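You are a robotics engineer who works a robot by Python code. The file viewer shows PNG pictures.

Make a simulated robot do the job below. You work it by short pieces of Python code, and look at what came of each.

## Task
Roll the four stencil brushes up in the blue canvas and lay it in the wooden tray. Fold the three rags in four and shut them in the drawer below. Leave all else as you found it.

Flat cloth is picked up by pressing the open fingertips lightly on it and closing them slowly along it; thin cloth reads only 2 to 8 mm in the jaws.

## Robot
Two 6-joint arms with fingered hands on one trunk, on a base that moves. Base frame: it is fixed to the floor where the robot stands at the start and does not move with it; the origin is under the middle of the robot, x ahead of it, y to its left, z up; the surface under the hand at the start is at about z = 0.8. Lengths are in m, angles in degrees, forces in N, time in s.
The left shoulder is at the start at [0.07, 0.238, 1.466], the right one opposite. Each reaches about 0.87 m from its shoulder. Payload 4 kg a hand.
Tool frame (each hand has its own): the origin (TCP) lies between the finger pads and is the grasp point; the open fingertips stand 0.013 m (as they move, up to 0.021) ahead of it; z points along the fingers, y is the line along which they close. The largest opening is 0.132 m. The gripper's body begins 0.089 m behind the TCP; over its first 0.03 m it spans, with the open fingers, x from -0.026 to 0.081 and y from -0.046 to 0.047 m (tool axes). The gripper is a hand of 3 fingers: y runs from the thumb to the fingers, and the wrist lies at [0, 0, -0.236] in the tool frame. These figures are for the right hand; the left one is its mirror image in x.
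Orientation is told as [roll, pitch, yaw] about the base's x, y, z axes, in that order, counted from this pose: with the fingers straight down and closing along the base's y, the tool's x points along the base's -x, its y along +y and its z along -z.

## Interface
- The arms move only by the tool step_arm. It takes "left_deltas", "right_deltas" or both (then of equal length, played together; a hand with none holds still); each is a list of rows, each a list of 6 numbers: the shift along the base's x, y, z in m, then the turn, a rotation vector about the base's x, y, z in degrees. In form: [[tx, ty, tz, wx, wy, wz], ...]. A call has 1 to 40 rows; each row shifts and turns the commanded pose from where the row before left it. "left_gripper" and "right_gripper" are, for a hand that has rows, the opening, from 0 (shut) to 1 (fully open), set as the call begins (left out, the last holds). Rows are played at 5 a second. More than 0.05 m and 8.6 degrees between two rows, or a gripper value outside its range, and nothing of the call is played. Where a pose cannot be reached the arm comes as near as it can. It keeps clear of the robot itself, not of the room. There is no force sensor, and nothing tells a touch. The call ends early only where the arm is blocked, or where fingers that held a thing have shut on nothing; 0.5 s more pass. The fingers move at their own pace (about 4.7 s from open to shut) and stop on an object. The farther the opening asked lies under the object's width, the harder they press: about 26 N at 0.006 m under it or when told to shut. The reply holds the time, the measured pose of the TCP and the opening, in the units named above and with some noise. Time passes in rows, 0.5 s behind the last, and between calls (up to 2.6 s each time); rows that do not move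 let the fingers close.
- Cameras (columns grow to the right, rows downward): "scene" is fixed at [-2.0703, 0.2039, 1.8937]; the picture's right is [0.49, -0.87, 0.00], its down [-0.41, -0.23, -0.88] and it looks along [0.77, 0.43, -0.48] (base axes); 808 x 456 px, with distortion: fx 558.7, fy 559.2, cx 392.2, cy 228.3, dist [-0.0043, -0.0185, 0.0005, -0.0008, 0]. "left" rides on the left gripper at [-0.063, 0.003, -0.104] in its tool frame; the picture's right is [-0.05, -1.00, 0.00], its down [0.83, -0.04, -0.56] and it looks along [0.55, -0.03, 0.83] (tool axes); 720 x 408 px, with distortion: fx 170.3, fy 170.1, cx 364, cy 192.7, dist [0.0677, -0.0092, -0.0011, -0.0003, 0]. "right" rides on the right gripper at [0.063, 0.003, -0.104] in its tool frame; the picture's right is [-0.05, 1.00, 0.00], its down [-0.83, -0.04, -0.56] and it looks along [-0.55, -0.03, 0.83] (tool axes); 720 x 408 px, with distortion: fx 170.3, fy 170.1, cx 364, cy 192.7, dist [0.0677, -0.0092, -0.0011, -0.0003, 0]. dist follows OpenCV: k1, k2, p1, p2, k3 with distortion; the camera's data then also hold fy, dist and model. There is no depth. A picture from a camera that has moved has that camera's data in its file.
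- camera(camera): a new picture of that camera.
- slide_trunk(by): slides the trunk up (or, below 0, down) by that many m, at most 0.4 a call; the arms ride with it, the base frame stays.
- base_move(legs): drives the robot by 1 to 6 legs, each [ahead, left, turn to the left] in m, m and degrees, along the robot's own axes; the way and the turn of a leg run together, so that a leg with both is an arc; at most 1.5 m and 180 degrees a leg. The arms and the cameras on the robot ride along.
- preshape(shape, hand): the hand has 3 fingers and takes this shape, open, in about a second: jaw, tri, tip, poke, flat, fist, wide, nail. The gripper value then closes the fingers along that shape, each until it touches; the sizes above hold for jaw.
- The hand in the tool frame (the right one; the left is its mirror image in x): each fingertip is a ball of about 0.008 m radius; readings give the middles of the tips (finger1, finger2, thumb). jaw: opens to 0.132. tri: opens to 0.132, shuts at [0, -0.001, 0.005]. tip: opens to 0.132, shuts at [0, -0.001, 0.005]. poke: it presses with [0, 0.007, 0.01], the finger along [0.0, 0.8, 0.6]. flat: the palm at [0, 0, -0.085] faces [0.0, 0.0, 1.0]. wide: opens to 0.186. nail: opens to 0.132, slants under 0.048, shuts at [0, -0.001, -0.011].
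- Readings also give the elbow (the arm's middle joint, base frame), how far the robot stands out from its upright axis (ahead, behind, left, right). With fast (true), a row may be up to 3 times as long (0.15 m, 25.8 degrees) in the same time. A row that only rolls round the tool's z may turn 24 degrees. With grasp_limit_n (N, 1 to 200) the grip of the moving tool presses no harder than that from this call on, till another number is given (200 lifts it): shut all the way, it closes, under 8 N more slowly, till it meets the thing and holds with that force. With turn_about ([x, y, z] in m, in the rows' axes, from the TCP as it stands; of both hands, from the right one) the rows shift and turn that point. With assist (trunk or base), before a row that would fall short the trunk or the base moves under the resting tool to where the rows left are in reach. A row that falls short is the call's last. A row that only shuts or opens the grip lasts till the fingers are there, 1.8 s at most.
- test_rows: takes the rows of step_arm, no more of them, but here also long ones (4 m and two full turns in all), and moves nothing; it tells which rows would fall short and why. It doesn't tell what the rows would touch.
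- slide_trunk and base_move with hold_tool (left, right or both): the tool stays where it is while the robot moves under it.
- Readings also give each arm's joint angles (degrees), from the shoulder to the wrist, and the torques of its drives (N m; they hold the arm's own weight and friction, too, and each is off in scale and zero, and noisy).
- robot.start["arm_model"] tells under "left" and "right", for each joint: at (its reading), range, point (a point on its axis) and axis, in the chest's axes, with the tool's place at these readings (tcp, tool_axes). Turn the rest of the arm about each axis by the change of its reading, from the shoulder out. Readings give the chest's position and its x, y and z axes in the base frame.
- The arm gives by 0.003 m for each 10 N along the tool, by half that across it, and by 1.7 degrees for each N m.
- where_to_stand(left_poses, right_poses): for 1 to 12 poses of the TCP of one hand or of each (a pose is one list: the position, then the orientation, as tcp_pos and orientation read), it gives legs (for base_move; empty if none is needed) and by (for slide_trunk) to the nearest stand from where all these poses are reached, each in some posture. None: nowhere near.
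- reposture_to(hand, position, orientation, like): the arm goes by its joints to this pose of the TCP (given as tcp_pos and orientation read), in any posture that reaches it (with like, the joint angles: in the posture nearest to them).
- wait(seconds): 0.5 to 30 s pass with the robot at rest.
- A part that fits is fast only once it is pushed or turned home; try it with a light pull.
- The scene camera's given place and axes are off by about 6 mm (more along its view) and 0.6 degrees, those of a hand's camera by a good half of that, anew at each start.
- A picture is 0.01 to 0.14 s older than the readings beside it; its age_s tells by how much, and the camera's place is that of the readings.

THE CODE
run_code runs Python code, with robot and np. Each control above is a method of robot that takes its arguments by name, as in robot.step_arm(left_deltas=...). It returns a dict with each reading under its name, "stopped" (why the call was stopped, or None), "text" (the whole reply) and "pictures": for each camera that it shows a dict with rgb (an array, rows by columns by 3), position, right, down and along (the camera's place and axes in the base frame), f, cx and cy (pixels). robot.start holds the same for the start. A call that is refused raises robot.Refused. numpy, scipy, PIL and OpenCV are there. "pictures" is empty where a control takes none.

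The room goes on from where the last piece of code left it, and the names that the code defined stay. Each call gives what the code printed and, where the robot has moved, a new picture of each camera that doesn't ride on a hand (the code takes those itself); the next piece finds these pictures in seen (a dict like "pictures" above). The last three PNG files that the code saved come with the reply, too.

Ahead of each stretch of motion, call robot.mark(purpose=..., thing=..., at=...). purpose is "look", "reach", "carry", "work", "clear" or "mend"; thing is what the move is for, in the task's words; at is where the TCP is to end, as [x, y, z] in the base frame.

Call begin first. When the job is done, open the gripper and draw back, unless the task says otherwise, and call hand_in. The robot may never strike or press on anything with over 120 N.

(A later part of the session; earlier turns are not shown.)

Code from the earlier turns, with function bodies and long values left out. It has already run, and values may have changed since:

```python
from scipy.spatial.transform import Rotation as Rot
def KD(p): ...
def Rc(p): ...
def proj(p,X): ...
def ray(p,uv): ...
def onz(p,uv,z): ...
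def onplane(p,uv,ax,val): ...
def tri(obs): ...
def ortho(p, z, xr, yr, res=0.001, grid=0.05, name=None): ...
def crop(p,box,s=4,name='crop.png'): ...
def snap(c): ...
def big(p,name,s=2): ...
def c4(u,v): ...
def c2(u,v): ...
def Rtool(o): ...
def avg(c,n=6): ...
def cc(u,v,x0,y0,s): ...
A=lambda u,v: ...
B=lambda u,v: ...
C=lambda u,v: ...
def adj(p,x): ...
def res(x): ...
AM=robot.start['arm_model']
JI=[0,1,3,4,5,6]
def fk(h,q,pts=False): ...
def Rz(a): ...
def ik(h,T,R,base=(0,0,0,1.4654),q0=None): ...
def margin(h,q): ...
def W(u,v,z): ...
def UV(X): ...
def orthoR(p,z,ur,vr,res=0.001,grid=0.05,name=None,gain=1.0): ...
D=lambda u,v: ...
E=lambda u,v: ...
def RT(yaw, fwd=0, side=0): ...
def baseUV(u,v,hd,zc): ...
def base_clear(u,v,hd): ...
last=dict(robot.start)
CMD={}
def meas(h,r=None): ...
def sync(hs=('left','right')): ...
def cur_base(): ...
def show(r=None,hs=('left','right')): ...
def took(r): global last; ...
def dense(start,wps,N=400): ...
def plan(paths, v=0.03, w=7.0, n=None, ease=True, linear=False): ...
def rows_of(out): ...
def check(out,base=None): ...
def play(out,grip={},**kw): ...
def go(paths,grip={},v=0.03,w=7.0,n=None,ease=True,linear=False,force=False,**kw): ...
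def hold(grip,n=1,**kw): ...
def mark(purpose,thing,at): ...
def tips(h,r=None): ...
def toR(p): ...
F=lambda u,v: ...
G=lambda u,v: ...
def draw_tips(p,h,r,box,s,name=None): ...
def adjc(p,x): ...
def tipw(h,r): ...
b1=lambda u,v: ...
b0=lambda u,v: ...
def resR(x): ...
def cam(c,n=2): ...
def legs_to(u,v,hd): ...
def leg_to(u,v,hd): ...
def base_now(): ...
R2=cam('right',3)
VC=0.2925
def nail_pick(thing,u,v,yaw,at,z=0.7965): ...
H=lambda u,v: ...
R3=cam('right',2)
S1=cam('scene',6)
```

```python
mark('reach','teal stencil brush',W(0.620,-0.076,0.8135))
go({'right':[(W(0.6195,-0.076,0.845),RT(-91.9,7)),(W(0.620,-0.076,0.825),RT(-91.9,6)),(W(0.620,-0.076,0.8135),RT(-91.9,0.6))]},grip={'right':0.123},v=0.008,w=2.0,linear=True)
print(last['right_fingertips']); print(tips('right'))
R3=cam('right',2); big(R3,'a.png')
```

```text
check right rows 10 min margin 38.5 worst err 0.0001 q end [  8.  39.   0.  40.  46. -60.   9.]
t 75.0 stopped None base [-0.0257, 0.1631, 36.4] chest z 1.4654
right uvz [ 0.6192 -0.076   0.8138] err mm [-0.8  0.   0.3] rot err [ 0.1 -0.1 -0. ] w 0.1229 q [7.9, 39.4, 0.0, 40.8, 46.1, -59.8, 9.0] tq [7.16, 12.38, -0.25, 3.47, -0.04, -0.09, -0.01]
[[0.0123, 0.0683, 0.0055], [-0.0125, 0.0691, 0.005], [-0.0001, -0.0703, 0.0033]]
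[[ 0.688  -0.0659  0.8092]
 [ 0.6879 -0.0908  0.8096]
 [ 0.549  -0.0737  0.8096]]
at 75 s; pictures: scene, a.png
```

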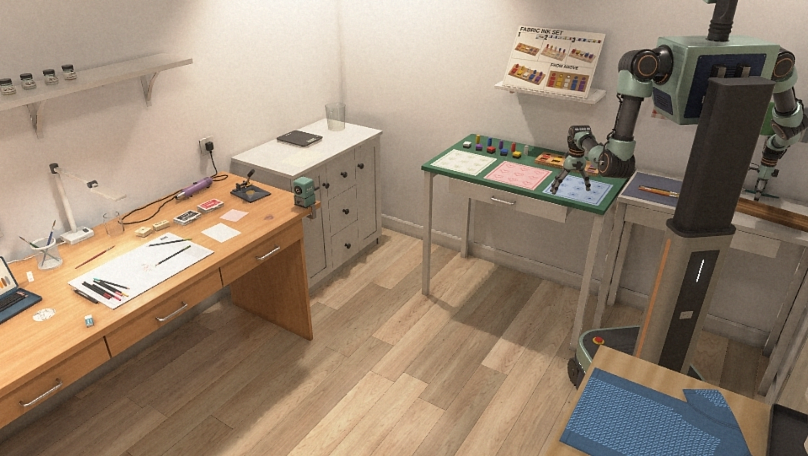

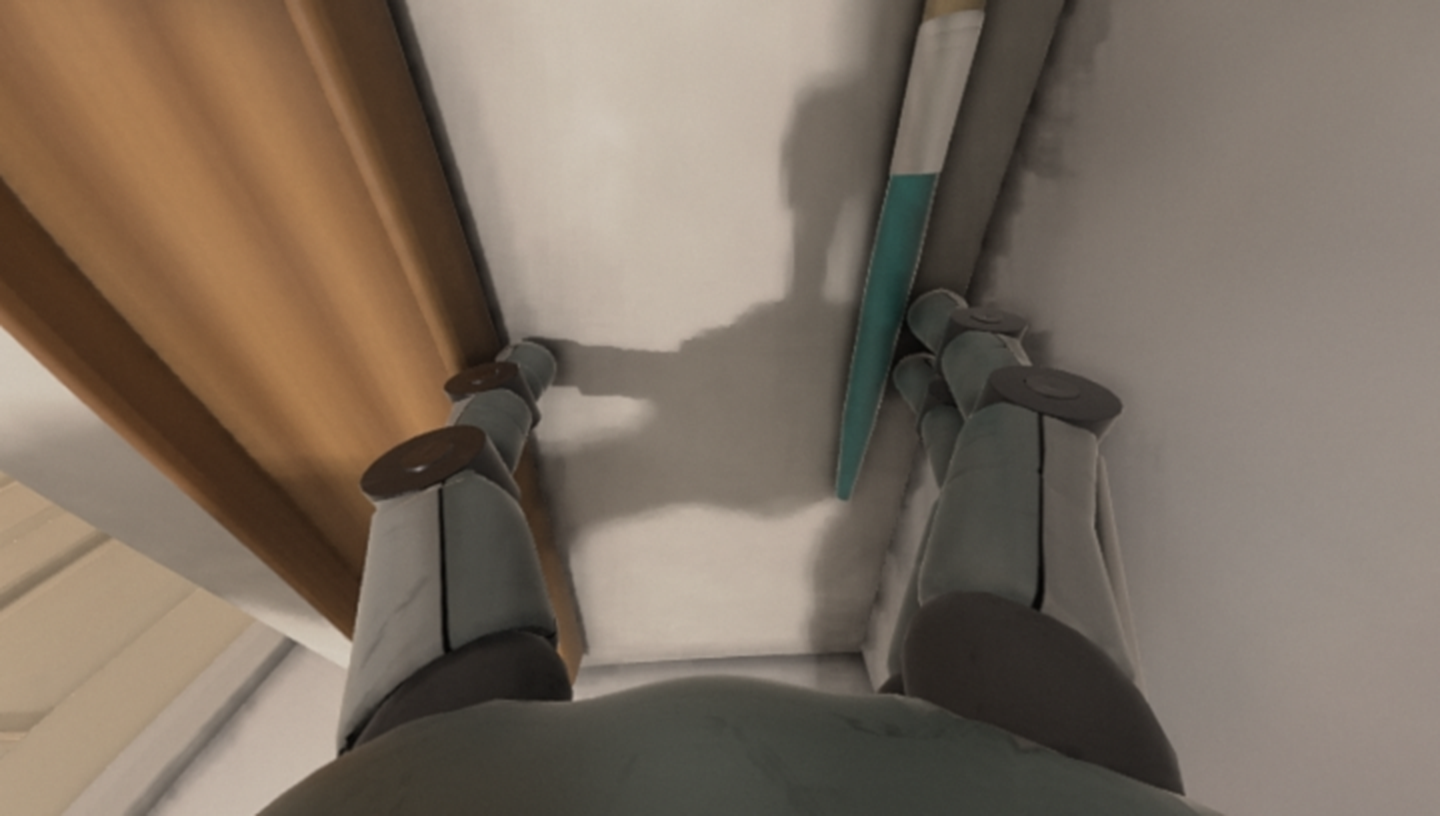

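```python
mark('work','teal stencil brush',W(0.608,-0.076,0.7965))
go({'right':[(W(0.612,-0.076,0.8128),RT(-91.9,0.6))]},grip={'right':0.09},n=6,ease=False)
print(last['right_fingertips']); print(tips('right'))
R3=cam('right',2); big(R3,'a.png')
```

```text
check right rows 6 min margin 39.1 worst err 0.0000 q end [  5.  39.   0.  44.  46. -60.  11.]
t 76.6 stopped None base [-0.0257, 0.1631, 36.4] chest z 1.4653
right uvz [ 0.6114 -0.076   0.8134] err mm [-0.6  0.   0.6] rot err [ 0.1 -0.  -0. ] w 0.086 q [5.2, 39.6, 0.0, 44.2, 46.6, -60.2, 10.8] tq [6.44, 13.14, -0.1, 3.78, 0.08, 0.11, 0.06]
[[0.0125, 0.0523, 0.0062], [-0.012, 0.0514, 0.006], [-0.0003, -0.0567, 0.0038]]
[[ 0.6642 -0.0652  0.8078]
 [ 0.6625 -0.0897  0.8079]
 [ 0.5548 -0.0744  0.809 ]]
at 77 s; pictures: scene, a.png
```

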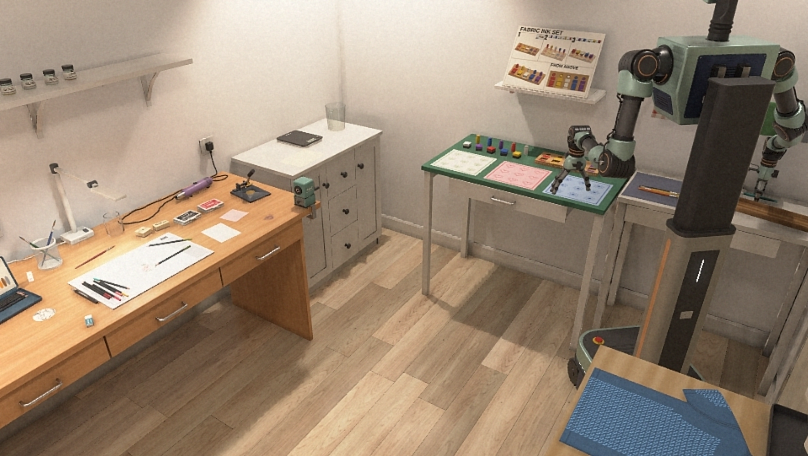

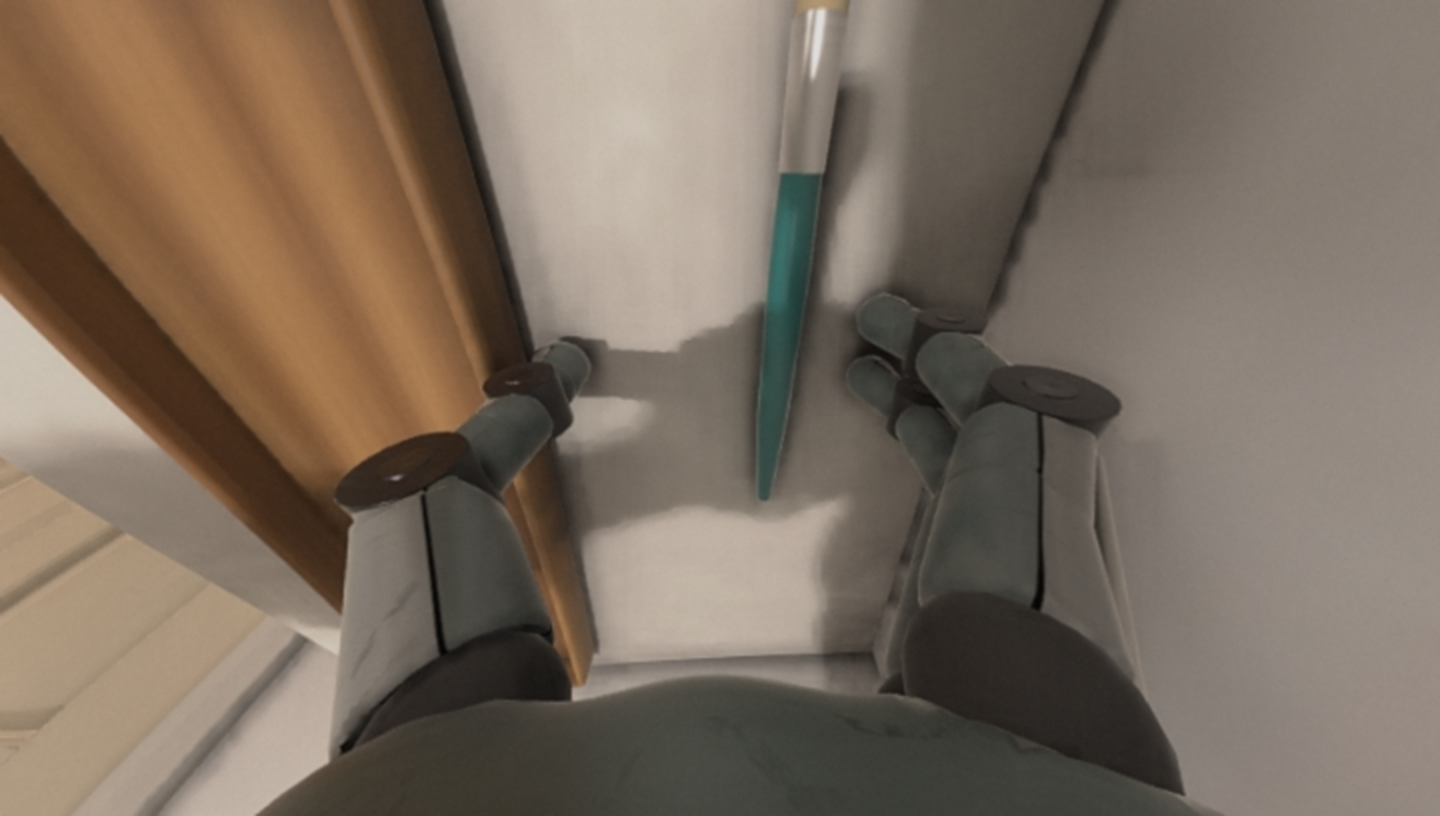

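```python
go({'right':[(W(0.620,-0.074,0.8132),RT(-91.9,0.4))]},grip={'right':0.045},n=7,ease=False)
print(last['right_fingertips']); print(tips('right'))
R3=cam('right',2); orthoR(R3,0.8063,(0.50,0.72),(-0.2,0.02),res=0.0002,grid=0.01,name='b.png',gain=1.3)
```

```text
check right rows 7 min margin 38.2 worst err 0.0000 q end [  8.  39.   0.  40.  46. -60.   9.]
t 78.5 stopped None base [-0.0257, 0.1631, 36.4] chest z 1.4654
right uvz [ 0.6195 -0.0744  0.8136] err mm [-0.5 -0.4  0.4] rot err [ 0.1 -0.2 -0. ] w 0.0434 q [8.3, 39.2, 0.0, 40.4, 45.8, -60.0, 8.9] tq [7.64, 12.32, -0.21, 3.7, -0.05, 0.04, 0.06]
[[0.0123, 0.0301, -0.0115], [-0.0119, 0.0299, -0.0108], [0.0005, -0.0319, -0.0118]]
[[ 0.6499 -0.0631  0.8254]
 [ 0.6489 -0.0873  0.8247]
 [ 0.5875 -0.0728  0.8251]]
at 79 s; pictures: scene, b.png
```

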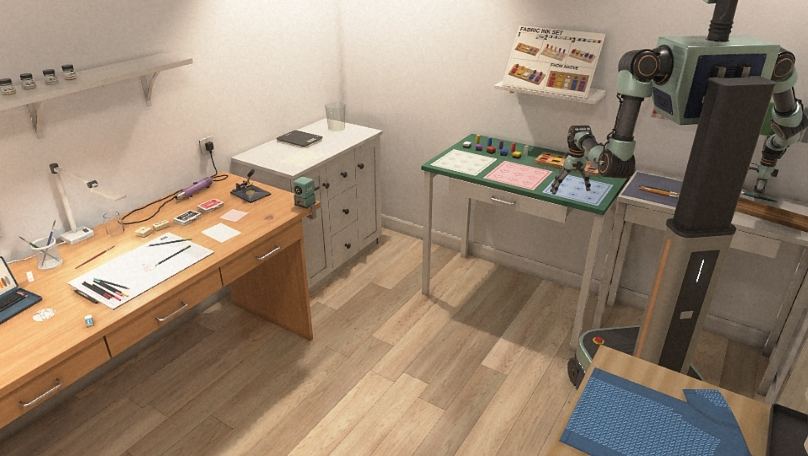

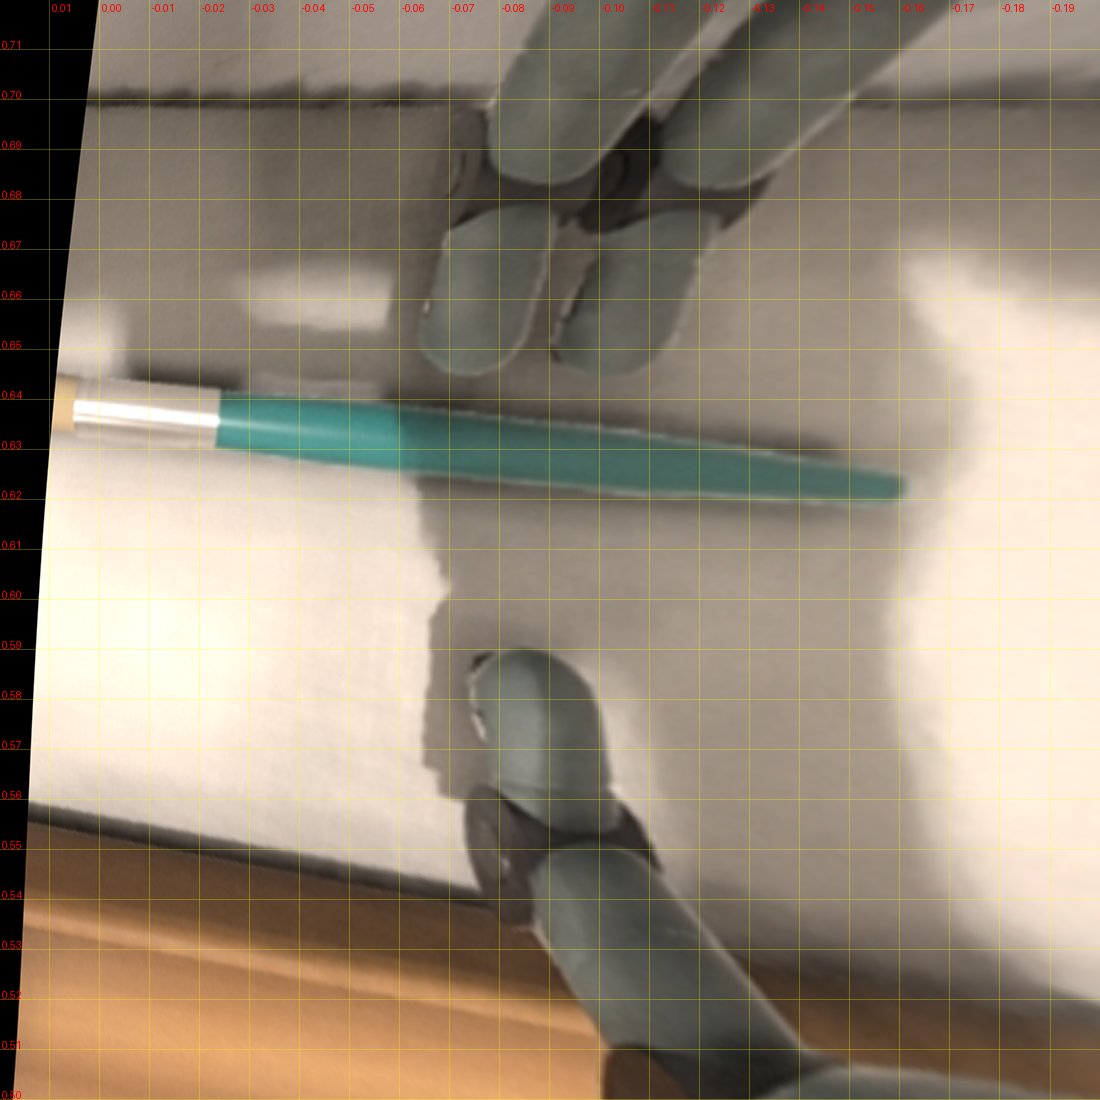

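```python
go({'right':[(W(0.6205,-0.070,0.804),RT(-94.5,0.3)),(W(0.626,-0.069,0.7966),RT(-95.6,0.2))]},grip={'right':0.025},v=0.006,n=5,ease=False)
hold({'right':0.0},n=4,grasp_limit_n=5); print(last['right_fingertips'])
mark('carry','teal stencil brush',W(0.4205,VC,0.809))
if 0.006<last['right_grip_width']<0.014:
    go({'right':[(W(0.622,-0.069,0.8205),RT(-95.6,6))]},v=0.008,ease=False)
    if not last['stopped']:
        go({'right':[(W(0.60,-0.055,0.85),RT(-95,10)),(W(0.55,0.02,0.86),RT(-93.5,10)),(W(0.44,0.24,0.855),RT(-90.5,10)),(W(0.42,VC,0.828),RT(-90,10))]})
R3=cam('right',2); orthoR(R3,0.8083,(0.32,0.56),(0.12,0.44),res=0.00025,grid=0.01,name='b.png',gain=1.2); big(R3,'a.png')
```

```text
check right rows 5 min margin 24.0 worst err 0.0001 q end [ 17.  36.   0.  26.  43. -56.   6.]
t 80.0 stopped None base [-0.0257, 0.1631, 36.4] chest z 1.4653
right uvz [ 0.6253 -0.0683  0.7971] err mm [-0.7  0.7  0.5] rot err [ 0.2  0.1 -0.1] w 0.0246 q [17.2, 36.6, 0.0, 26.4, 43.5, -55.9, 6.0] tq [8.13, 12.24, -0.18, 3.81, 0.06, -0.08, 0.07]
t 81.5 stopped None base [-0.0257, 0.1631, 36.4] chest z 1.4654
right uvz [ 0.6251 -0.0687  0.7973] err mm [-0.9  0.3  0.7] rot err [ 0.2 -0.  -0.1] w 0.009 q [17.2, 36.6, 0.0, 26.4, 43.5, -55.9, 6.0] tq [8.6, 11.94, -0.21, 3.66, 0.04, -0.03, 0.01]
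[[0.0121, 0.0119, -0.0098], [-0.0116, 0.012, -0.0116], [-0.0006, -0.015, -0.0114]]
check right rows 4 min margin 33.3 worst err 0.0001 q end [  0.  40.   0.  52.  45. -56.  20.]
t 82.8 stopped None base [-0.0257, 0.1631, 36.4] chest z 1.4654
right uvz [ 0.6212 -0.0685  0.8215] err mm [-0.8  0.5  1. ] rot err [ 0.1  0.2 -0.1] w 0.009 q [0.5, 40.4, 0.0, 52.0, 45.5, -56.7, 20.2] tq [6.05, 13.24, -0.22, 3.98, 0.02, 0.19, 0.05]
check right rows 17 min margin 13.3 worst err 0.0001 q end [ -0. -10.   0.  79. -17. -72.  44.]
t 87.2 stopped None base [-0.0257, 0.1631, 36.4] chest z 1.4654
right uvz [0.4199 0.2924 0.8296] err mm [-0.1 -0.1  1.6] rot err [ 0.  -0.1  0.2] w 0.009 q [-0.7, -9.4, 0.0, 80.1, -16.6, -72.1, 43.6] tq [8.07, -1.85, -0.2, 6.17, 0.0, 0.02, -0.01]
at 87 s; pictures: scene, b.png, a.png
```

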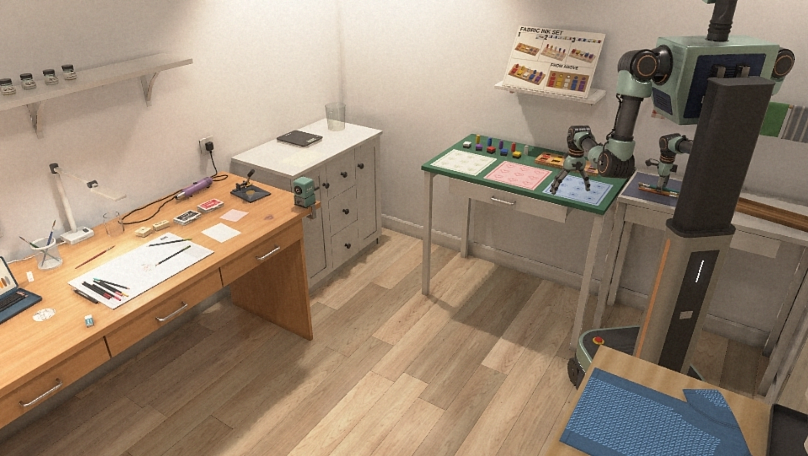

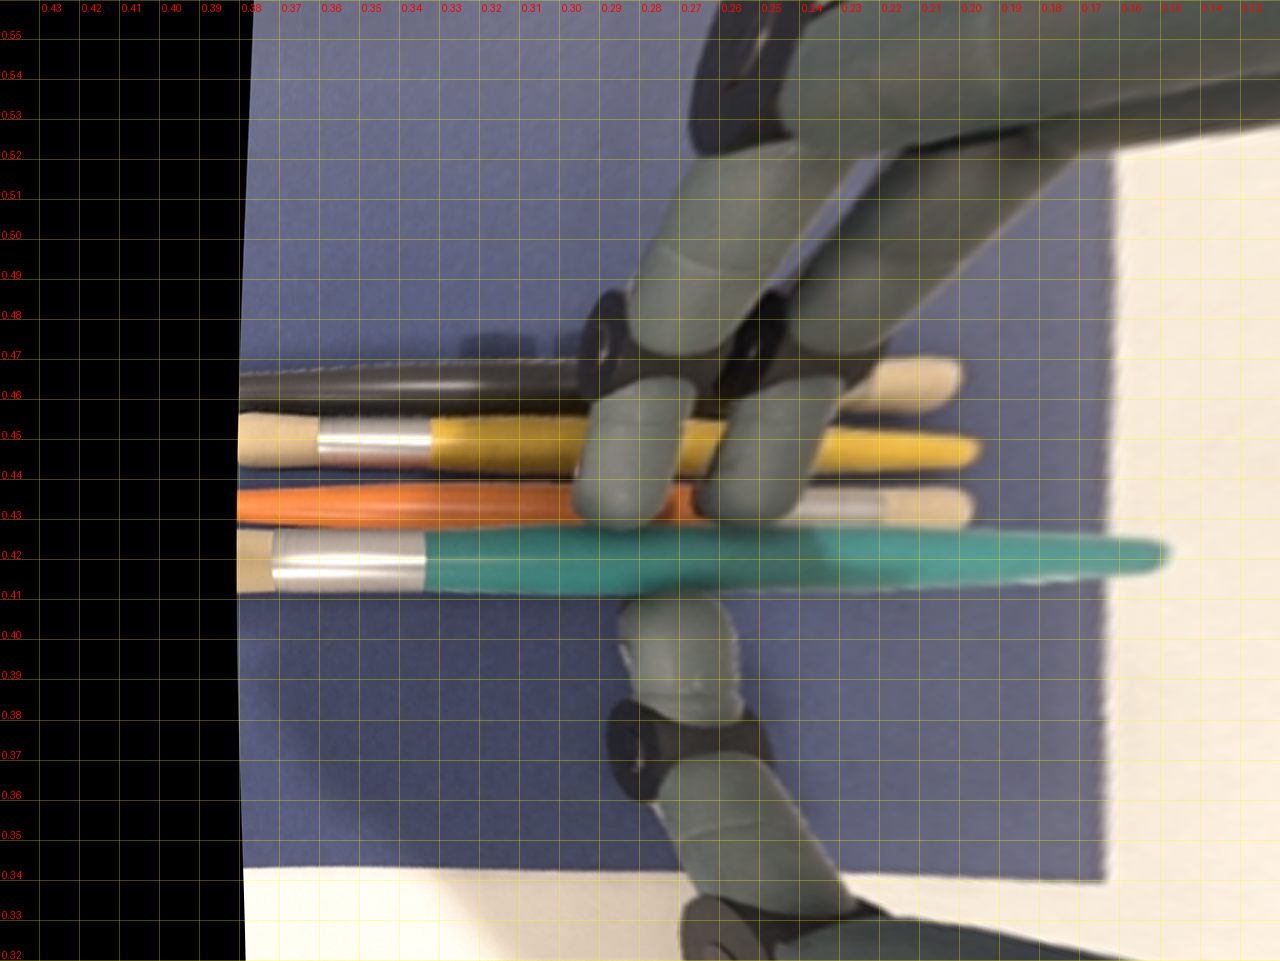

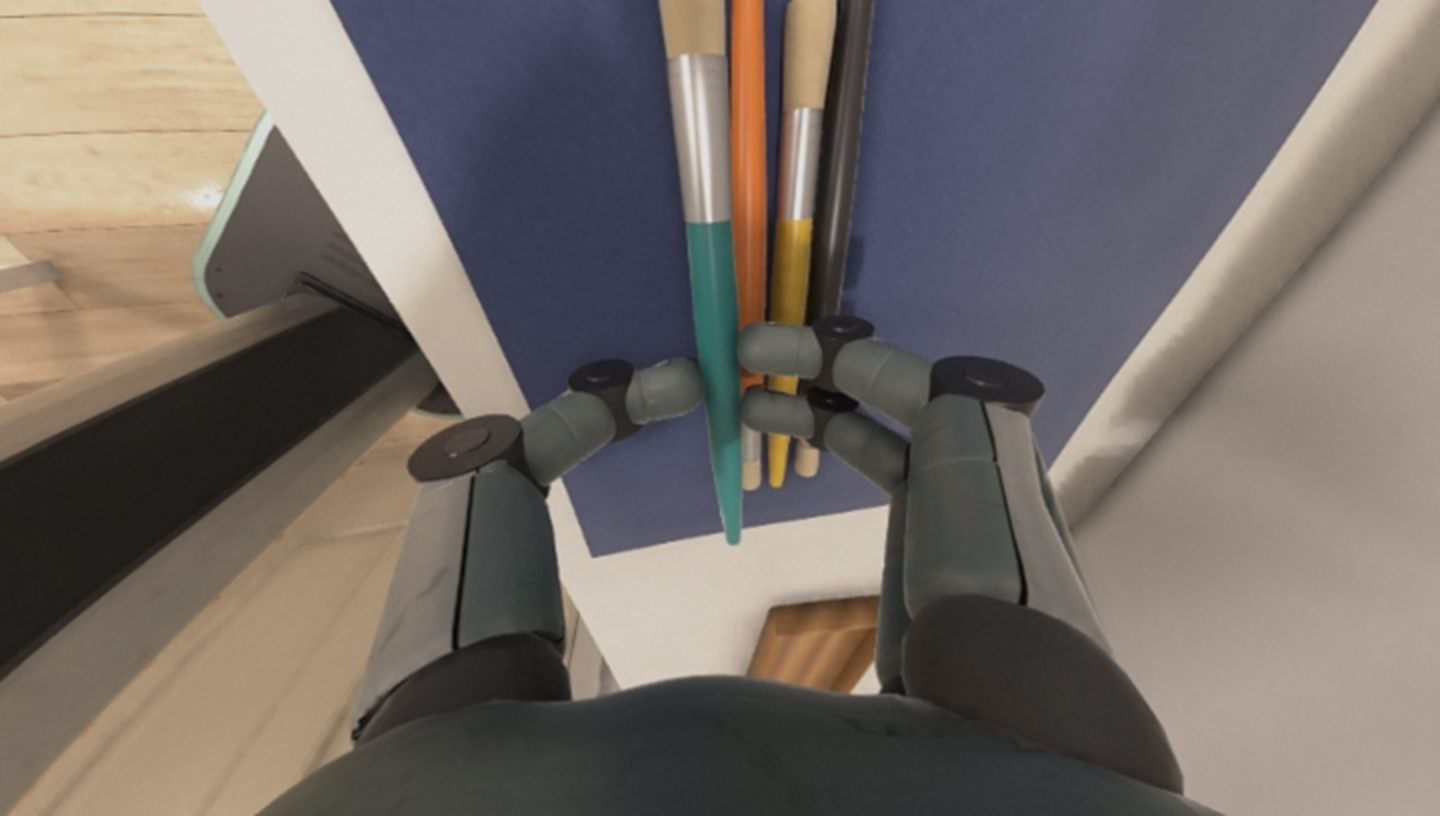

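```python
go({'right':[(W(0.4208,VC,0.8092),RT(-90,10))]},v=0.008)
hold({'right':0.021},n=2,grasp_limit_n=20)
Ra=cam('right',2); orthoR(Ra,0.8083,(0.38,0.52),(0.16,0.38),res=0.0002,grid=0.01,name='c.png',gain=1.2)
def mg(h,T,R,B,q0=None):
    q,e=ik(h,T,R,B,q0 or [15,0,0,80,0,-85,0]); return round(margin(h,q)) if e<1e-3 else -1
for ub in (-0.04,-0.08):
 for zc in (1.465,1.40):
  B_=baseUV(ub,VC,0,zc); print(ub,zc,round(base_clear(ub,VC,0),3))
  for dv,side in ((0.125,0),(0.12,5),(0.10,8),(0.09,12),(0.06,20)):
    print('  ',dv,side,[[mg('right',W(u,VC-dv,z),RT(-90,f,side),B_) for f in (25,0,-20)] for u,z in ((0.35,0.815),(0.42,0.87),(0.48,0.82))])
```

```text
check right rows 5 min margin 13.4 worst err 0.0001 q end [  1.  -9.   0.  74. -17. -68.  45.]
t 89.2 stopped None base [-0.0257, 0.1631, 36.4] chest z 1.4654
right uvz [0.4206 0.2927 0.8102] err mm [-0.2  0.2  1. ] rot err [ 0.1 -0.1  0.2] w 0.009 q [0.6, -8.8, 0.0, 75.1, -16.3, -68.5, 44.8] tq [7.37, -2.44, -0.16, 6.53, -0.16, 0.02, 0.01]
t 90.6 stopped None base [-0.0257, 0.1631, 36.4] chest z 1.4654
right uvz [0.4204 0.2927 0.8104] err mm [-0.4  0.2  1.2] rot err [ 0.  -0.1  0.2] w 0.019 q [0.6, -8.8, 0.0, 75.1, -16.4, -68.5, 44.8] tq [7.86, -1.88, -0.2, 6.25, -0.08, 0.11, 0.02]
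-0.04 1.465 0.0
   0.125 0 [[5, 7, 11], [4, 8, 11], [9, 12, -1]]
   0.12 5 [[7, 9, 12], [7, 10, 13], [11, 13, -1]]
   0.1 8 [[6, 9, 12], [6, 9, 12], [10, 13, -1]]
   0.09 12 [[7, 9, 12], [7, 10, 13], [11, 13, -1]]
   0.06 20 [[8, 10, 13], [8, 10, 13], [12, 14, -1]]
-0.04 1.4 0.0
   0.125 0 [[-1, 4, 8], [-1, 5, 7], [6, 10, -1]]
   0.12 5 [[3, 6, 10], [2, 7, 7], [9, 12, -1]]
   0.1 8 [[1, 5, 9], [1, 6, 8], [8, 11, -1]]
   0.09 12 [[3, 6, 10], [2, 7, 8], [9, 12, -1]]
   0.06 20 [[4, 7, 11], [4, 8, 11], [9, 12, -1]]
-0.08 1.465 0.034
   0.125 0 [[6, 9, 12], [6, 10, -1], [11, -1, -1]]
   0.12 5 [[9, 11, 14], [8, 11, 9], [12, -1, -1]]
   0.1 8 [[8, 10, 13], [7, 10, -1], [12, -1, -1]]
   0.09 12 [[9, 11, 13], [8, 11, -1], [12, -1, -1]]
   0.06 20 [[9, 11, 14], [9, 12, -1], [13, -1, -1]]
-0.08 1.4 0.034
   0.125 0 [[2, 6, 10], [2, 7, 11], [8, 11, -1]]
   0.12 5 [[5, 8, 12], [5, 9, 12], [10, 13, -1]]
   0.1 8 [[3, 7, 11], [4, 8, 12], [9, 12, -1]]
   0.09 12 [[5, 8, 12], [5, 9, 13], [10, 13, -1]]
   0.06 20 [[6, 9, 12], [6, 10, 13], [11, 13, -1]]
at 91 s; pictures: scene, c.png
```

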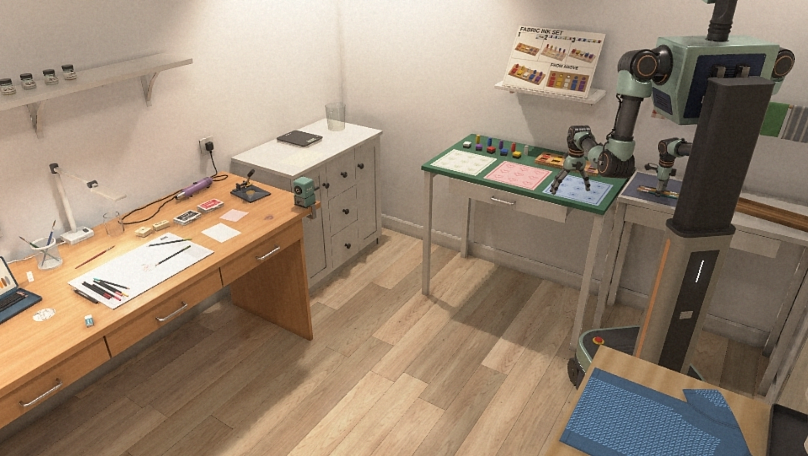

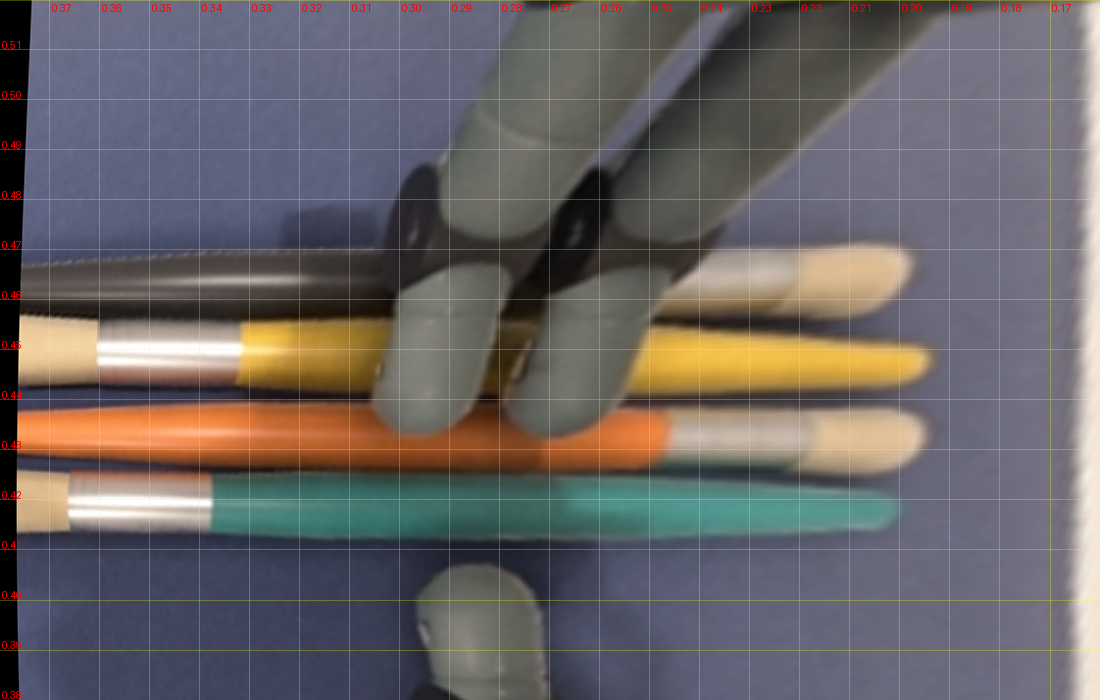

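```python
def pair(u,z,dv=0.11,side=6,f=0,vc=None,yl=-90,yr=-90):
    vc=VC if vc is None else vc
    return {'right':(W(u,vc-dv,z),RT(yr,f,side)),'left':(W(u,vc+dv,z),RT(yl,f,-side))}
out=[]
for ub,vb,hd in [(-0.08,0.29,0),(-0.06,0.275,2),(-0.05,0.26,4),(-0.03,0.245,6),(0.0,0.225,8),(0.03,0.21,10)]:
    for zc in (1.465,1.42,1.38,1.34):
        B_=baseUV(ub,vb,hd,zc); row=[]
        for pp in [pair(0.36,0.815),pair(0.31,0.83),pair(0.36,0.87),pair(0.40,0.83,f=-15),pair(0.565,0.815),pair(0.615,0.815),pair(0.44,0.95),pair(0.29,0.83)]:
            row.append('%3d/%-3d'%(mg('left',*pp['left'],B_),mg('right',*pp['right'],B_)))
        print((ub,vb,hd,zc),round(base_clear(ub,vb,hd),3),' '.join(row))
```

```text
(-0.08, 0.29, 0, 1.465) 0.036  11/10    8/8     9/8    14/13   -1/-1   -1/-1    9/9     8/7  
(-0.08, 0.29, 0, 1.42) 0.036   9/8     6/5     7/6    12/12   -1/-1   -1/-1    8/7     5/4  
(-0.08, 0.29, 0, 1.38) 0.036   7/7     4/3     5/4    11/11   -1/-1   -1/-1    5/6     2/1  
(-0.08, 0.29, 0, 1.34) 0.036   5/5     1/-1    3/2     7/7    -1/-1   -1/-1   -1/-1   -1/-1 
(-0.06, 0.275, 2, 1.465) 0.027  10/9     8/6     8/7    13/13   -1/-1   -1/-1    8/8     7/5  
(-0.06, 0.275, 2, 1.42) 0.027   8/7     6/3     6/4    12/11   -1/-1   -1/-1    7/6     5/2  
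(-0.06, 0.275, 2, 1.38) 0.027   7/5     3/0     4/2    11/10   -1/-1   -1/-1    4/4     2/-1 
(-0.06, 0.275, 2, 1.34) 0.027   5/3     0/-1    1/-1    6/5     9/14   -1/-1   -1/-1   -1/-1 
(-0.05, 0.26, 4, 1.465) 0.029  10/9     8/5     8/6    12/12   -1/-1   -1/-1    8/7     8/4  
(-0.05, 0.26, 4, 1.42) 0.029   8/6     6/2     6/3    11/11   -1/-1   -1/-1    6/5     5/1  
(-0.05, 0.26, 4, 1.38) 0.029   7/4     3/-1    4/0    10/10   -1/14   -1/-1    4/4     2/-1 
(-0.05, 0.26, 4, 1.34) 0.029   4/1     0/-1    1/-1    5/5    13/14   -1/-1   -1/-1   -1/-1 
(-0.03, 0.245, 6, 1.465) 0.025  10/7     8/4     8/4    12/12   -1/-1   -1/-1    7/6     8/2  
(-0.03, 0.245, 6, 1.42) 0.025   8/5     6/-1    5/1    11/10   -1/15   -1/-1    5/4     5/-1 
(-0.03, 0.245, 6, 1.38) 0.025   6/2     3/-1    3/-1    9/9    -1/14   -1/-1    3/2     2/-1 
(-0.03, 0.245, 6, 1.34) 0.025   4/-1    0/-1    0/-1    4/3    12/13   -1/15   -1/-1   -1/-1 
(0.0, 0.225, 8, 1.465) 0.023  11/5     9/0     8/0    12/10   -1/-1   -1/-1    7/2     9/-1 
(0.0, 0.225, 8, 1.42) 0.023   9/1     7/-1    6/-1   10/8    -1/14   -1/-1    5/-1    7/-1 
(0.0, 0.225, 8, 1.38) 0.023   7/-1    4/-1    3/-1    9/6    12/13   -1/15    2/-1    4/-1 
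(0.0, 0.225, 8, 1.34) 0.023   4/-1    1/-1    0/-1    2/3    11/12   -1/14   -1/-1   -1/-1 
(0.03, 0.21, 10, 1.465) 0.023  11/2    10/-1    8/-1   12/8    -1/14   -1/-1    6/-1   10/-1 
(0.03, 0.21, 10, 1.42) 0.023   9/-1    8/-1    6/-1   10/6    12/13   -1/15    4/-1    8/-1 
(0.03, 0.21, 10, 1.38) 0.023   7/-1    5/-1    3/-1    8/4    11/11   -1/14    1/-1    5/-1 
(0.03, 0.21, 10, 1.34) 0.023   4/-1    1/-1   -1/-1    1/1    10/10   11/13   -1/-1    1/-1
at 91 s; pictures: none, as the robot has not moved
```

```python
BC=(-0.07,0.285,1.0)
hov=pair(0.36,0.855)
mark('reach','near edge of the blue canvas',hov['right'][0])
go({'right':[(W(0.415,VC-0.005,0.845),RT(-90,8))]},v=0.015)
took(robot.preshape(shape='jaw',hand='right'))
# left hand: the pose that becomes its hover pose once the base has moved
def ride(T,R,b_to,b_from):
    Rr_=Rz(b_from[2]-b_to[2]); return Rr_@(T-[b_to[0],b_to[1],0])+[b_from[0],b_from[1],0], Rr_@R
Tl,Rl=ride(hov['left'][0]+[0,0,0.015],hov['left'][1],baseUV(*BC,0),cur_base())
print(UV(Tl))
go({'right':[hov['right']],'left':[(Tl,Rl)]},grip={'right':0.04,'left':0.04},n=16,grasp_limit_n=20)
lg=leg_to(*BC); print(lg)
# clearance along the arc
b0=base_now(); p=np.array(b0[:2]); hd=b0[2]; cl=[]
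for i in range(40):
    p=p+(Rz(hd+lg[2]/80)@np.array([lg[0],lg[1],0]))[:2]/40; hd+=lg[2]/40
    cl.append((base_clear(p[0],p[1],hd),mg('right',*hov['right'],baseUV(p[0],p[1],hd,1.465))))
print(np.min(cl,0),p,hd)
```

```text
check right rows 5 min margin 13.6 worst err 0.0000 q end [ -2.  -9.   0.  84. -15. -77.  43.]
t 91.9 stopped None base [-0.0257, 0.1631, 36.4] chest z 1.4654
right uvz [0.4145 0.2882 0.8459] err mm [-0.5  0.7  0.9] rot err [ 0.1 -0.2  0.2] w 0.0193 q [-1.7, -9.3, 0.0, 84.6, -14.8, -76.6, 42.1] tq [7.3, -2.36, -0.2, 6.26, -0.14, 0.04, 0.02]
[0.2179 0.5258 0.87  ]
check right rows 16 min margin 13.8 worst err 0.0000 q end [-20.   4.   0. 103.   9. -80.  41.]
check left rows 16 min margin 8.4 worst err 0.0000 q end [  4. -15.   0.  81.  -9. -85.   1.]
t 95.5 stopped None base [-0.0257, 0.1631, 36.4] chest z 1.4654
right uvz [0.3755 0.2123 0.8536] err mm [15.5 29.8 -1.4] rot err [-1.7 -2.5 -0.2] w 0.04 q [-14.9, -0.3, 0.0, 99.7, 1.4, -80.1, 40.3] tq [3.33, -0.21, -0.2, 6.19, -0.02, 0.15, 0.05]
left uvz [0.1622 0.5445 0.8818] err mm [-55.7  18.7  11.8] rot err [ 0.1  2.3 29.1] w 0.0392 q [-3.3, -10.1, 0.0, 93.1, -5.9, -88.9, 27.8] tq [6.0, -1.86, 0.31, 5.71, 0.21, -0.02, 0.14]
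[0.01448584396771919, 0.13017627955845712, -39.699999999999996]
[0.0297 8.    ] [-0.07   0.285] 1.0000000000000067
at 96 s; pictures: scene
```

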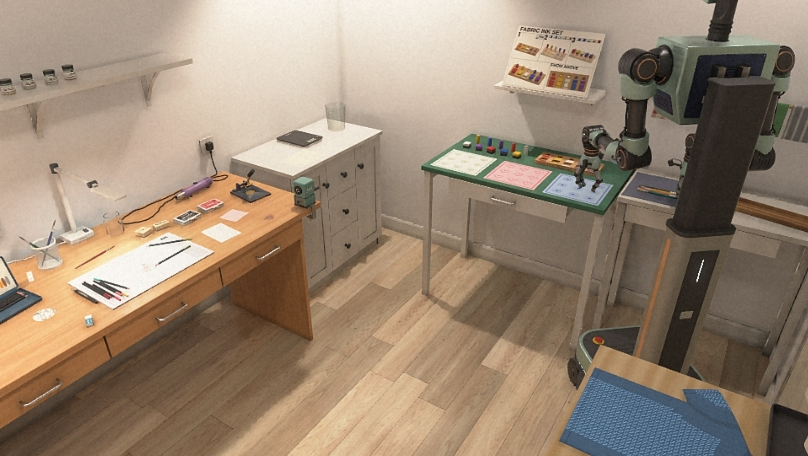

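```python
print(last['text'])
```

```text
t: 95.5
left_tcp_pos: [0.2026, 0.5308, 0.8818]
left_orientation: [-1.2, -4.1, -25.4]
left_grip_width: 0.0392
left_shape: jaw
left_fingertips: [[-0.0117, 0.0269, 0.0041], [0.0112, 0.0275, 0.0051], [0.0, -0.0296, 0.0039]]
left_joint angles: [-3.3, -10.1, 0.0, 93.1, -5.9, -88.9, 27.8]
left_joint torques: [6.0, -1.86, 0.31, 5.71, 0.21, -0.02, 0.14]
left_elbow: [-0.068, 0.358, 1.149]
left hand out of reach, approached as far as the arm can: row 11 (row 11: the arm would meet the robot's body; short by 0.007 m and 3.0 degrees)
right_tcp_pos: [0.3904, 0.1835, 0.8536]
right_orientation: [2.5, 4.3, -94.3]
right_grip_width: 0.04
right_shape: jaw
right_fingertips: [[0.0123, 0.0283, 0.0048], [-0.0115, 0.0281, 0.0055], [0.0005, -0.029, 0.0038]]
right_joint angles: [-14.9, -0.3, 0.0, 99.7, 1.4, -80.1, 40.3]
right_joint torques: [3.33, -0.21, -0.2, 6.19, -0.02, 0.15, 0.05]
right_elbow: [0.126, -0.017, 1.148]
left joints allow a turn about the tool's z of: [200.0, -140.0]
right joints allow a turn about the tool's z of: [130.0, -210.0]
trunk travel left (down, up): [-0.911, 0.029]
robot x, y, heading: [-0.0257, 0.1631, 36.4]
stands out: [0.47, 0.27, 0.3, 0.29]
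chest position: [-0.0248, 0.164, 1.4654]
chest axes: [[0.8072, 0.5902, -0.0011], [-0.5902, 0.8072, 0.0004], [0.0011, 0.0003, 1.0]]
at 96 s; pictures: none, as the robot has not moved
```

```python
sync()
def world_fk(h,q):
    t,R=fk(h,q); b=cur_base(); Rb=Rz(b[2]); return Rb@t+[b[0]+0.004,b[1],b[3]],Rb@R
def test(out):
    rw=rows_of({h:ps[:40] for h,ps in out.items()}); t=robot.test_rows(**{h+'_deltas':r for h,r in rw.items()})['text']
    return t
def test_pose(h,T,R):
    p,R_=CMD[h]; row=[float(a) for a in np.r_[T-p,np.degrees(Rot.from_matrix(R@R_.T).as_rotvec())]]
    return robot.test_rows(**{h+'_deltas':[row]})['text']
print(test_pose('left',*world_fk('left',[0,-16,0,80,0,-80,0])))
for j1 in (-30,-15,0,10,20,30,40,50):
    lo,hi=-23,0
    for it in range(5):
        m=(lo+hi)/2
        t=test_pose('left',*world_fk('left',[j1,m,0,(100-j1*1.2),0,-80,10]))
        if t.startswith('every row'): hi=m
        else: lo=m
    print(j1,hi)
```

```text
left hand would fall short: row 1 (row 1: the arm would meet the robot's body; short by 0.107 m and 31.0 degrees; no clear posture reaches the last pose from here; it does with the base -0.071 m ahead and -0.071 to the left; it does with the tool turned by [-12.0, -9.0, 0.0] degrees about the base axes; with assist the robot looks for a place from which the rows are in reach)
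left fingertips at the last pose, as now bent (base frame): [[0.296, 0.458, 0.849], [0.282, 0.476, 0.842], [0.244, 0.434, 0.846]]
-30 0
-15 -4.3125
0 -7.1875
10 -7.1875
20 -7.90625
30 -7.1875
40 -7.1875
50 -6.46875
at 96 s; pictures: scene
```

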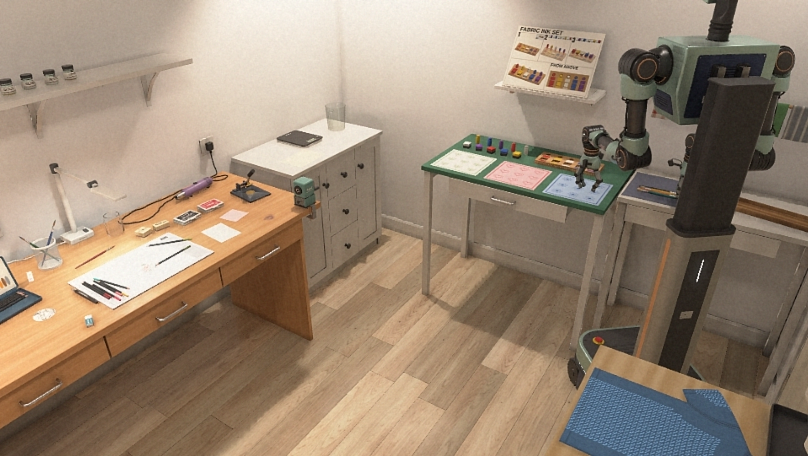

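```python
def test_poses(paths):
    out={h:list(p) for h,p in paths.items()}; rw=rows_of(out)
    return robot.test_rows(**{h+'_deltas':r for h,r in rw.items()})['text']
for h in ('left','right'):
  for j1,j4 in ((-20,105),(-10,95),(0,85),(10,70),(20,60),(30,45),(40,35)):
    lo,hi=-23,0
    for it in range(5):
        m=(lo+hi)/2
        t=test_poses({h:[world_fk(h,[last[h+'_joint angles'][0],0,0,last[h+'_joint angles'][3],0,-80,25]),world_fk(h,[j1,0,0,j4,0,-80,10]),world_fk(h,[j1,m,0,j4,0,-80,10])]})
        if t.startswith('every row'): hi=m
        else: lo=m; bad=t[:110]
    print(h,j1,hi,bad)
```

```text
left -20 -9.34375 left hand would fall short: row 3 (row 3: the arm would meet the robot's body; short by 0.007 m and 1.0 degree
left -10 -9.34375 left hand would fall short: row 3 (row 3: the arm would meet the robot's body; short by 0.003 m and 0.0 degree
left 0 -10.0625 left hand would fall short: row 3 (row 3: the arm would meet the robot's body; short by 0.011 m and 1.0 degree
left 10 -9.34375 left hand would fall short: row 3 (row 3: the arm would meet the robot's body; short by 0.005 m and 0.0 degree
left 20 -10.0625 left hand would fall short: row 3 (row 3: the arm would meet the robot's body; short by 0.01 m and 1.0 degrees
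left 30 -12.9375 left hand would fall short: row 3 (row 3: the arm would meet the robot's body; short by 0.006 m and 0.0 degree
left 40 -15.8125 left hand would fall short: row 3 (row 3: the arm would meet the robot's body; short by 0.005 m and 0.0 degree
right -20 -12.21875 right hand would fall short: row 3 (row 3: the arm would meet the robot's body; short by 0.009 m and 1.0 degre
right -10 -12.21875 right hand would fall short: row 3 (row 3: the arm would meet the robot's body; short by 0.008 m and 1.0 degre
right 0 -12.21875 right hand would fall short: row 3 (row 3: the arm would meet the robot's body; short by 0.01 m and 1.0 degree
right 10 -11.5 right hand would fall short: row 3 (row 3: the arm would meet the robot's body; short by 0.008 m and 1.0 degre
right 20 -12.21875 right hand would fall short: row 3 (row 3: the arm would meet the robot's body; short by 0.013 m and 1.0 degre
right 30 -15.8125 right hand would fall short: row 3 (row 3: the arm would meet the robot's body; short by 0.014 m and 1.0 degre
right 40 -18.6875 right hand would fall short: row 3 (row 3: the arm would meet the robot's body; short by 0.009 m and 1.0 degre
at 96 s; pictures: scene
```

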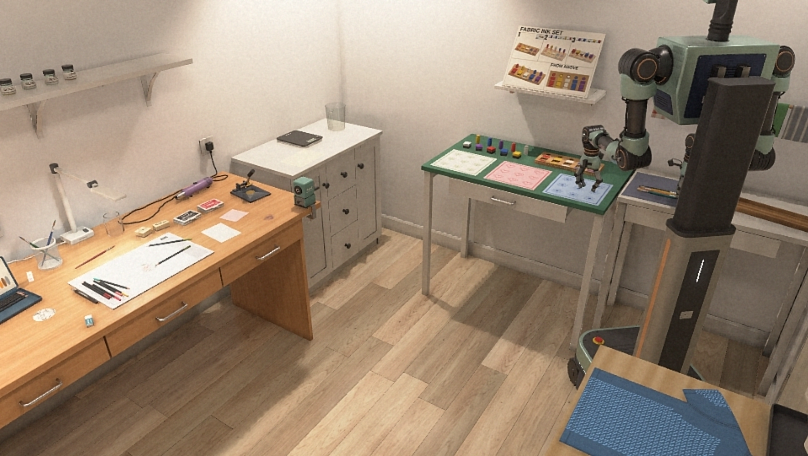

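```python
def margin(h,q):
    rg=np.array(AM[h]['range']); m=np.min(np.minimum(q-rg[:,0],rg[:,1]-q)[JI])
    lim=np.interp(q[0],[20,30,40,50],[-9.5,-13,-15.8,-18]) if h=='left' else np.interp(q[0],[20,30,40,50],[-11.7,-15.8,-18.7,-21])
    return min(m,q[1]-lim)
def mg(h,T,R,B,q0=None):
    q,e=ik(h,T,R,B,q0 or [15,0,0,80,0,-85,0]); return round(margin(h,q),1) if e<1e-3 else -99
def play(out,grip={},**kw):
    n=len(next(iter(out.values())))
    for i in range(0,n,40):
        part={h:ps[i:i+40] for h,ps in out.items()}
        rw=rows_of(part); a={h+'_deltas':r for h,r in rw.items()}
        if i==0:
            for h,g in grip.items(): a[h+'_gripper']=float(np.clip(g/0.132,0,1))
        r=took(robot.step_arm(**a,**kw))
        for h,ps in part.items(): CMD[h]=ps[-1]
        bad=[l for l in r['text'].split('\n') if 'out of reach' in l or 'stopped' in l or 'blocked' in l]
        if r['stopped'] or bad:
            print('SHORT',bad); sync(list(out)); r['stopped']=r['stopped'] or 'short'; break
    return r
def go(paths,grip={},v=0.03,w=7.0,n=None,ease=True,linear=False,force=False,**kw):
    out=plan(paths,v,w,n,ease,linear); check(out)
    t=test(out)
    if not t.startswith('every row') and not force: raise RuntimeError(t)
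    r=play(out,grip,**kw); show(r,list(paths)); return r
for BC in [(-0.07,0.283,0),(-0.10,0.283,0),(-0.13,0.283,0)]:
  for zc in (1.49,1.465,1.42):
    B_=baseUV(*BC,zc)
    for sd in (8,12,15):
        row=[]
        for pp in [pair(0.36,0.815,0.115,sd,3),pair(0.36,0.855,0.115,sd+2,3),pair(0.40,0.87,0.115,sd+2,-5),pair(0.45,0.83,0.115,sd+2,-12)]:
            row.append('%5.1f/%-5.1f'%(mg('left',*pp['left'],B_),mg('right',*pp['right'],B_)))
        print(BC,zc,sd,' '.join(row))
```

```text
(-0.07, 0.283, 0) 1.49 8  -0.1/-0.2   -0.3/-0.6    1.2/1.2   -99.0/-99.0
(-0.07, 0.283, 0) 1.49 12   1.8/1.8     1.9/1.6     3.0/3.1   -99.0/-99.0
(-0.07, 0.283, 0) 1.49 15   3.3/3.3     3.6/3.3     4.4/4.5   -99.0/-99.0
(-0.07, 0.283, 0) 1.465 8  -0.9/-1.1   -1.1/-1.6    0.6/0.5   -99.0/-99.0
(-0.07, 0.283, 0) 1.465 12   1.2/1.0     1.3/0.8     2.6/2.5   -99.0/-99.0
(-0.07, 0.283, 0) 1.465 15   2.8/2.6     3.1/2.6     4.1/4.0   -99.0/-99.0
(-0.07, 0.283, 0) 1.42 8  -2.5/-3.0   -2.7/-3.6   -0.5/-0.9    7.2/8.4  
(-0.07, 0.283, 0) 1.42 12  -0.0/-0.6    0.1/-0.9    1.8/1.3     8.7/9.8  
(-0.07, 0.283, 0) 1.42 15   1.8/1.2     2.2/1.2     3.4/3.0     9.8/10.9 
(-0.1, 0.283, 0) 1.49 8   0.5/0.7     0.5/0.3     2.9/3.5   -99.0/-99.0
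(-0.1, 0.283, 0) 1.49 12   2.4/2.5     2.5/2.4     4.6/5.2   -99.0/-99.0
(-0.1, 0.283, 0) 1.49 15   3.7/3.8     4.1/3.9     5.9/6.4   -99.0/-99.0
(-0.1, 0.283, 0) 1.465 8  -0.1/-0.1   -0.2/-0.5    1.8/2.1   -99.0/-99.0
(-0.1, 0.283, 0) 1.465 12   1.8/1.8     2.0/1.7     3.6/3.8   -99.0/-99.0
(-0.1, 0.283, 0) 1.465 15   3.3/3.3     3.6/3.3     4.9/5.2   -99.0/-99.0
(-0.1, 0.283, 0) 1.42 8  -1.5/-1.8   -1.5/-2.2    0.4/0.3   -99.0/-99.0
(-0.1, 0.283, 0) 1.42 12   0.8/0.4     1.0/0.3     2.5/2.3   -99.0/-99.0
(-0.1, 0.283, 0) 1.42 15   2.5/2.1     2.8/2.1     4.0/3.8   -99.0/-99.0
(-0.13, 0.283, 0) 1.49 8   1.2/1.5     1.2/1.2     6.5/7.8   -99.0/-99.0
(-0.13, 0.283, 0) 1.49 12   2.9/3.2     3.1/3.1     8.1/9.3   -99.0/-99.0
(-0.13, 0.283, 0) 1.49 15   4.2/4.4     4.5/4.5     9.3/10.4  -99.0/-99.0
(-0.13, 0.283, 0) 1.465 8   0.6/0.8     0.6/0.5     5.2/6.2   -99.0/-99.0
(-0.13, 0.283, 0) 1.465 12   2.4/2.5     2.6/2.5     6.8/7.7   -99.0/-99.0
(-0.13, 0.283, 0) 1.465 15   3.8/3.9     4.1/4.0     8.0/8.9   -99.0/-99.0
(-0.13, 0.283, 0) 1.42 8  -0.5/-0.7   -0.5/-0.9    3.4/4.0   -99.0/-99.0
(-0.13, 0.283, 0) 1.42 12   1.5/1.4     1.8/1.3     5.2/5.7   -99.0/-99.0
(-0.13, 0.283, 0) 1.42 15   3.0/2.9     3.4/3.0     6.5/7.0   -99.0/-99.0
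at 96 s; pictures: none, as the robot has not moved
```

```python
BC=(-0.07,0.283,0.0)
hov=pair(0.36,0.855,0.117,15,3)
Tl,Rl=ride(hov['left'][0]+[0,0,0.01],hov['left'][1],baseUV(*BC,0),cur_base())
go({'right':[hov['right']],'left':[(Tl,Rl)]})
lg=leg_to(*BC); print(lg)
b0=base_now(); p=np.array(b0[:2]); hd=b0[2]; cl=[]
for i in range(40):
    p=p+(Rz(hd+lg[2]/80)@np.array([lg[0],lg[1],0]))[:2]/40; hd+=lg[2]/40
    cl.append((base_clear(p[0],p[1],hd),mg('right',*hov['right'],baseUV(p[0],p[1],hd,1.465))))
print(np.min(cl,0),p,hd)
if not last['stopped'] and np.min(cl,0)[1]>1:
    r=took(robot.base_move(legs=[lg],hold_tool='right')); sync(); show(); print(base_now()); print(r['text'][-300:])
    L2=cam('left',3); R3=cam('right',3); big(L2,'a.png'); big(R3,'b.png')
```

```text
check right rows 7 min margin 11.6 worst err 0.0001 q end [-26.  10.   0. 106.  19. -67.  40.]
check left rows 7 min margin -0.2 worst err 0.0001 q end [  1.  -7.   0.  84.   8. -82.  -1.]
t 97.4 stopped None base [-0.0257, 0.1631, 36.4] chest z 1.4654
right uvz [0.36   0.1751 0.8546] err mm [-0.  -0.4 -0.4] rot err [0.1 0.1 0.1] w 0.0403 q [-26.2, 10.9, 0.0, 105.9, 19.6, -67.1, 40.2] tq [1.3, 2.47, -0.22, 6.33, 0.17, 0.18, 0.01]
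left uvz [0.2053 0.5372 0.8651] err mm [-0.4  0.2  0.1] rot err [-0.3  0.  -0.1] w 0.0392 q [0.9, -7.2, 0.0, 84.5, 8.1, -82.6, -1.1] tq [8.02, -2.15, 0.3, 5.29, 0.24, -0.06, 0.09]
[0.012652698184151137, 0.12851668698765129, -40.699999999999996]
[0.0304 1.7   ] [-0.07   0.283] 3.597122599785507e-14
t 103.5 stopped None base [-0.0464, 0.2897, -4.5] chest z 1.4653
left uvz [0.3602 0.4092 0.8651] err mm [0. 0. 0.] rot err [0. 0. 0.] w 0.0392 q [0.9, -7.2, 0.0, 84.6, 8.0, -82.7, -1.3] tq [7.69, -1.58, 0.3, 5.43, 0.33, -0.05, 0.09]
right uvz [0.3601 0.1749 0.8543] err mm [0. 0. 0.] rot err [0. 0. 0.] w 0.0403 q [1.8, -10.0, 0.0, 81.1, 5.3, -80.4, -1.4] tq [8.14, -2.85, -0.2, 6.65, 0.24, 0.07, 0.01]
[-0.068   0.2854 -0.2   ]
.07, 0.01]
right_elbow: [0.046, 0.097, 1.151]
trunk travel left (down, up): [-0.911, 0.029]
robot x, y, heading: [-0.0464, 0.2897, -4.5]
stands out: [0.49, 0.27, 0.3, 0.3]
chest position: [-0.046, 0.2872, 1.4653]
chest axes: [[0.9969, -0.0785, -0.0021], [0.0785, 0.9969, 0.0], [0.0021, -0.0001, 1.0]]
at 104 s; pictures: scene, a.png, b.png
```

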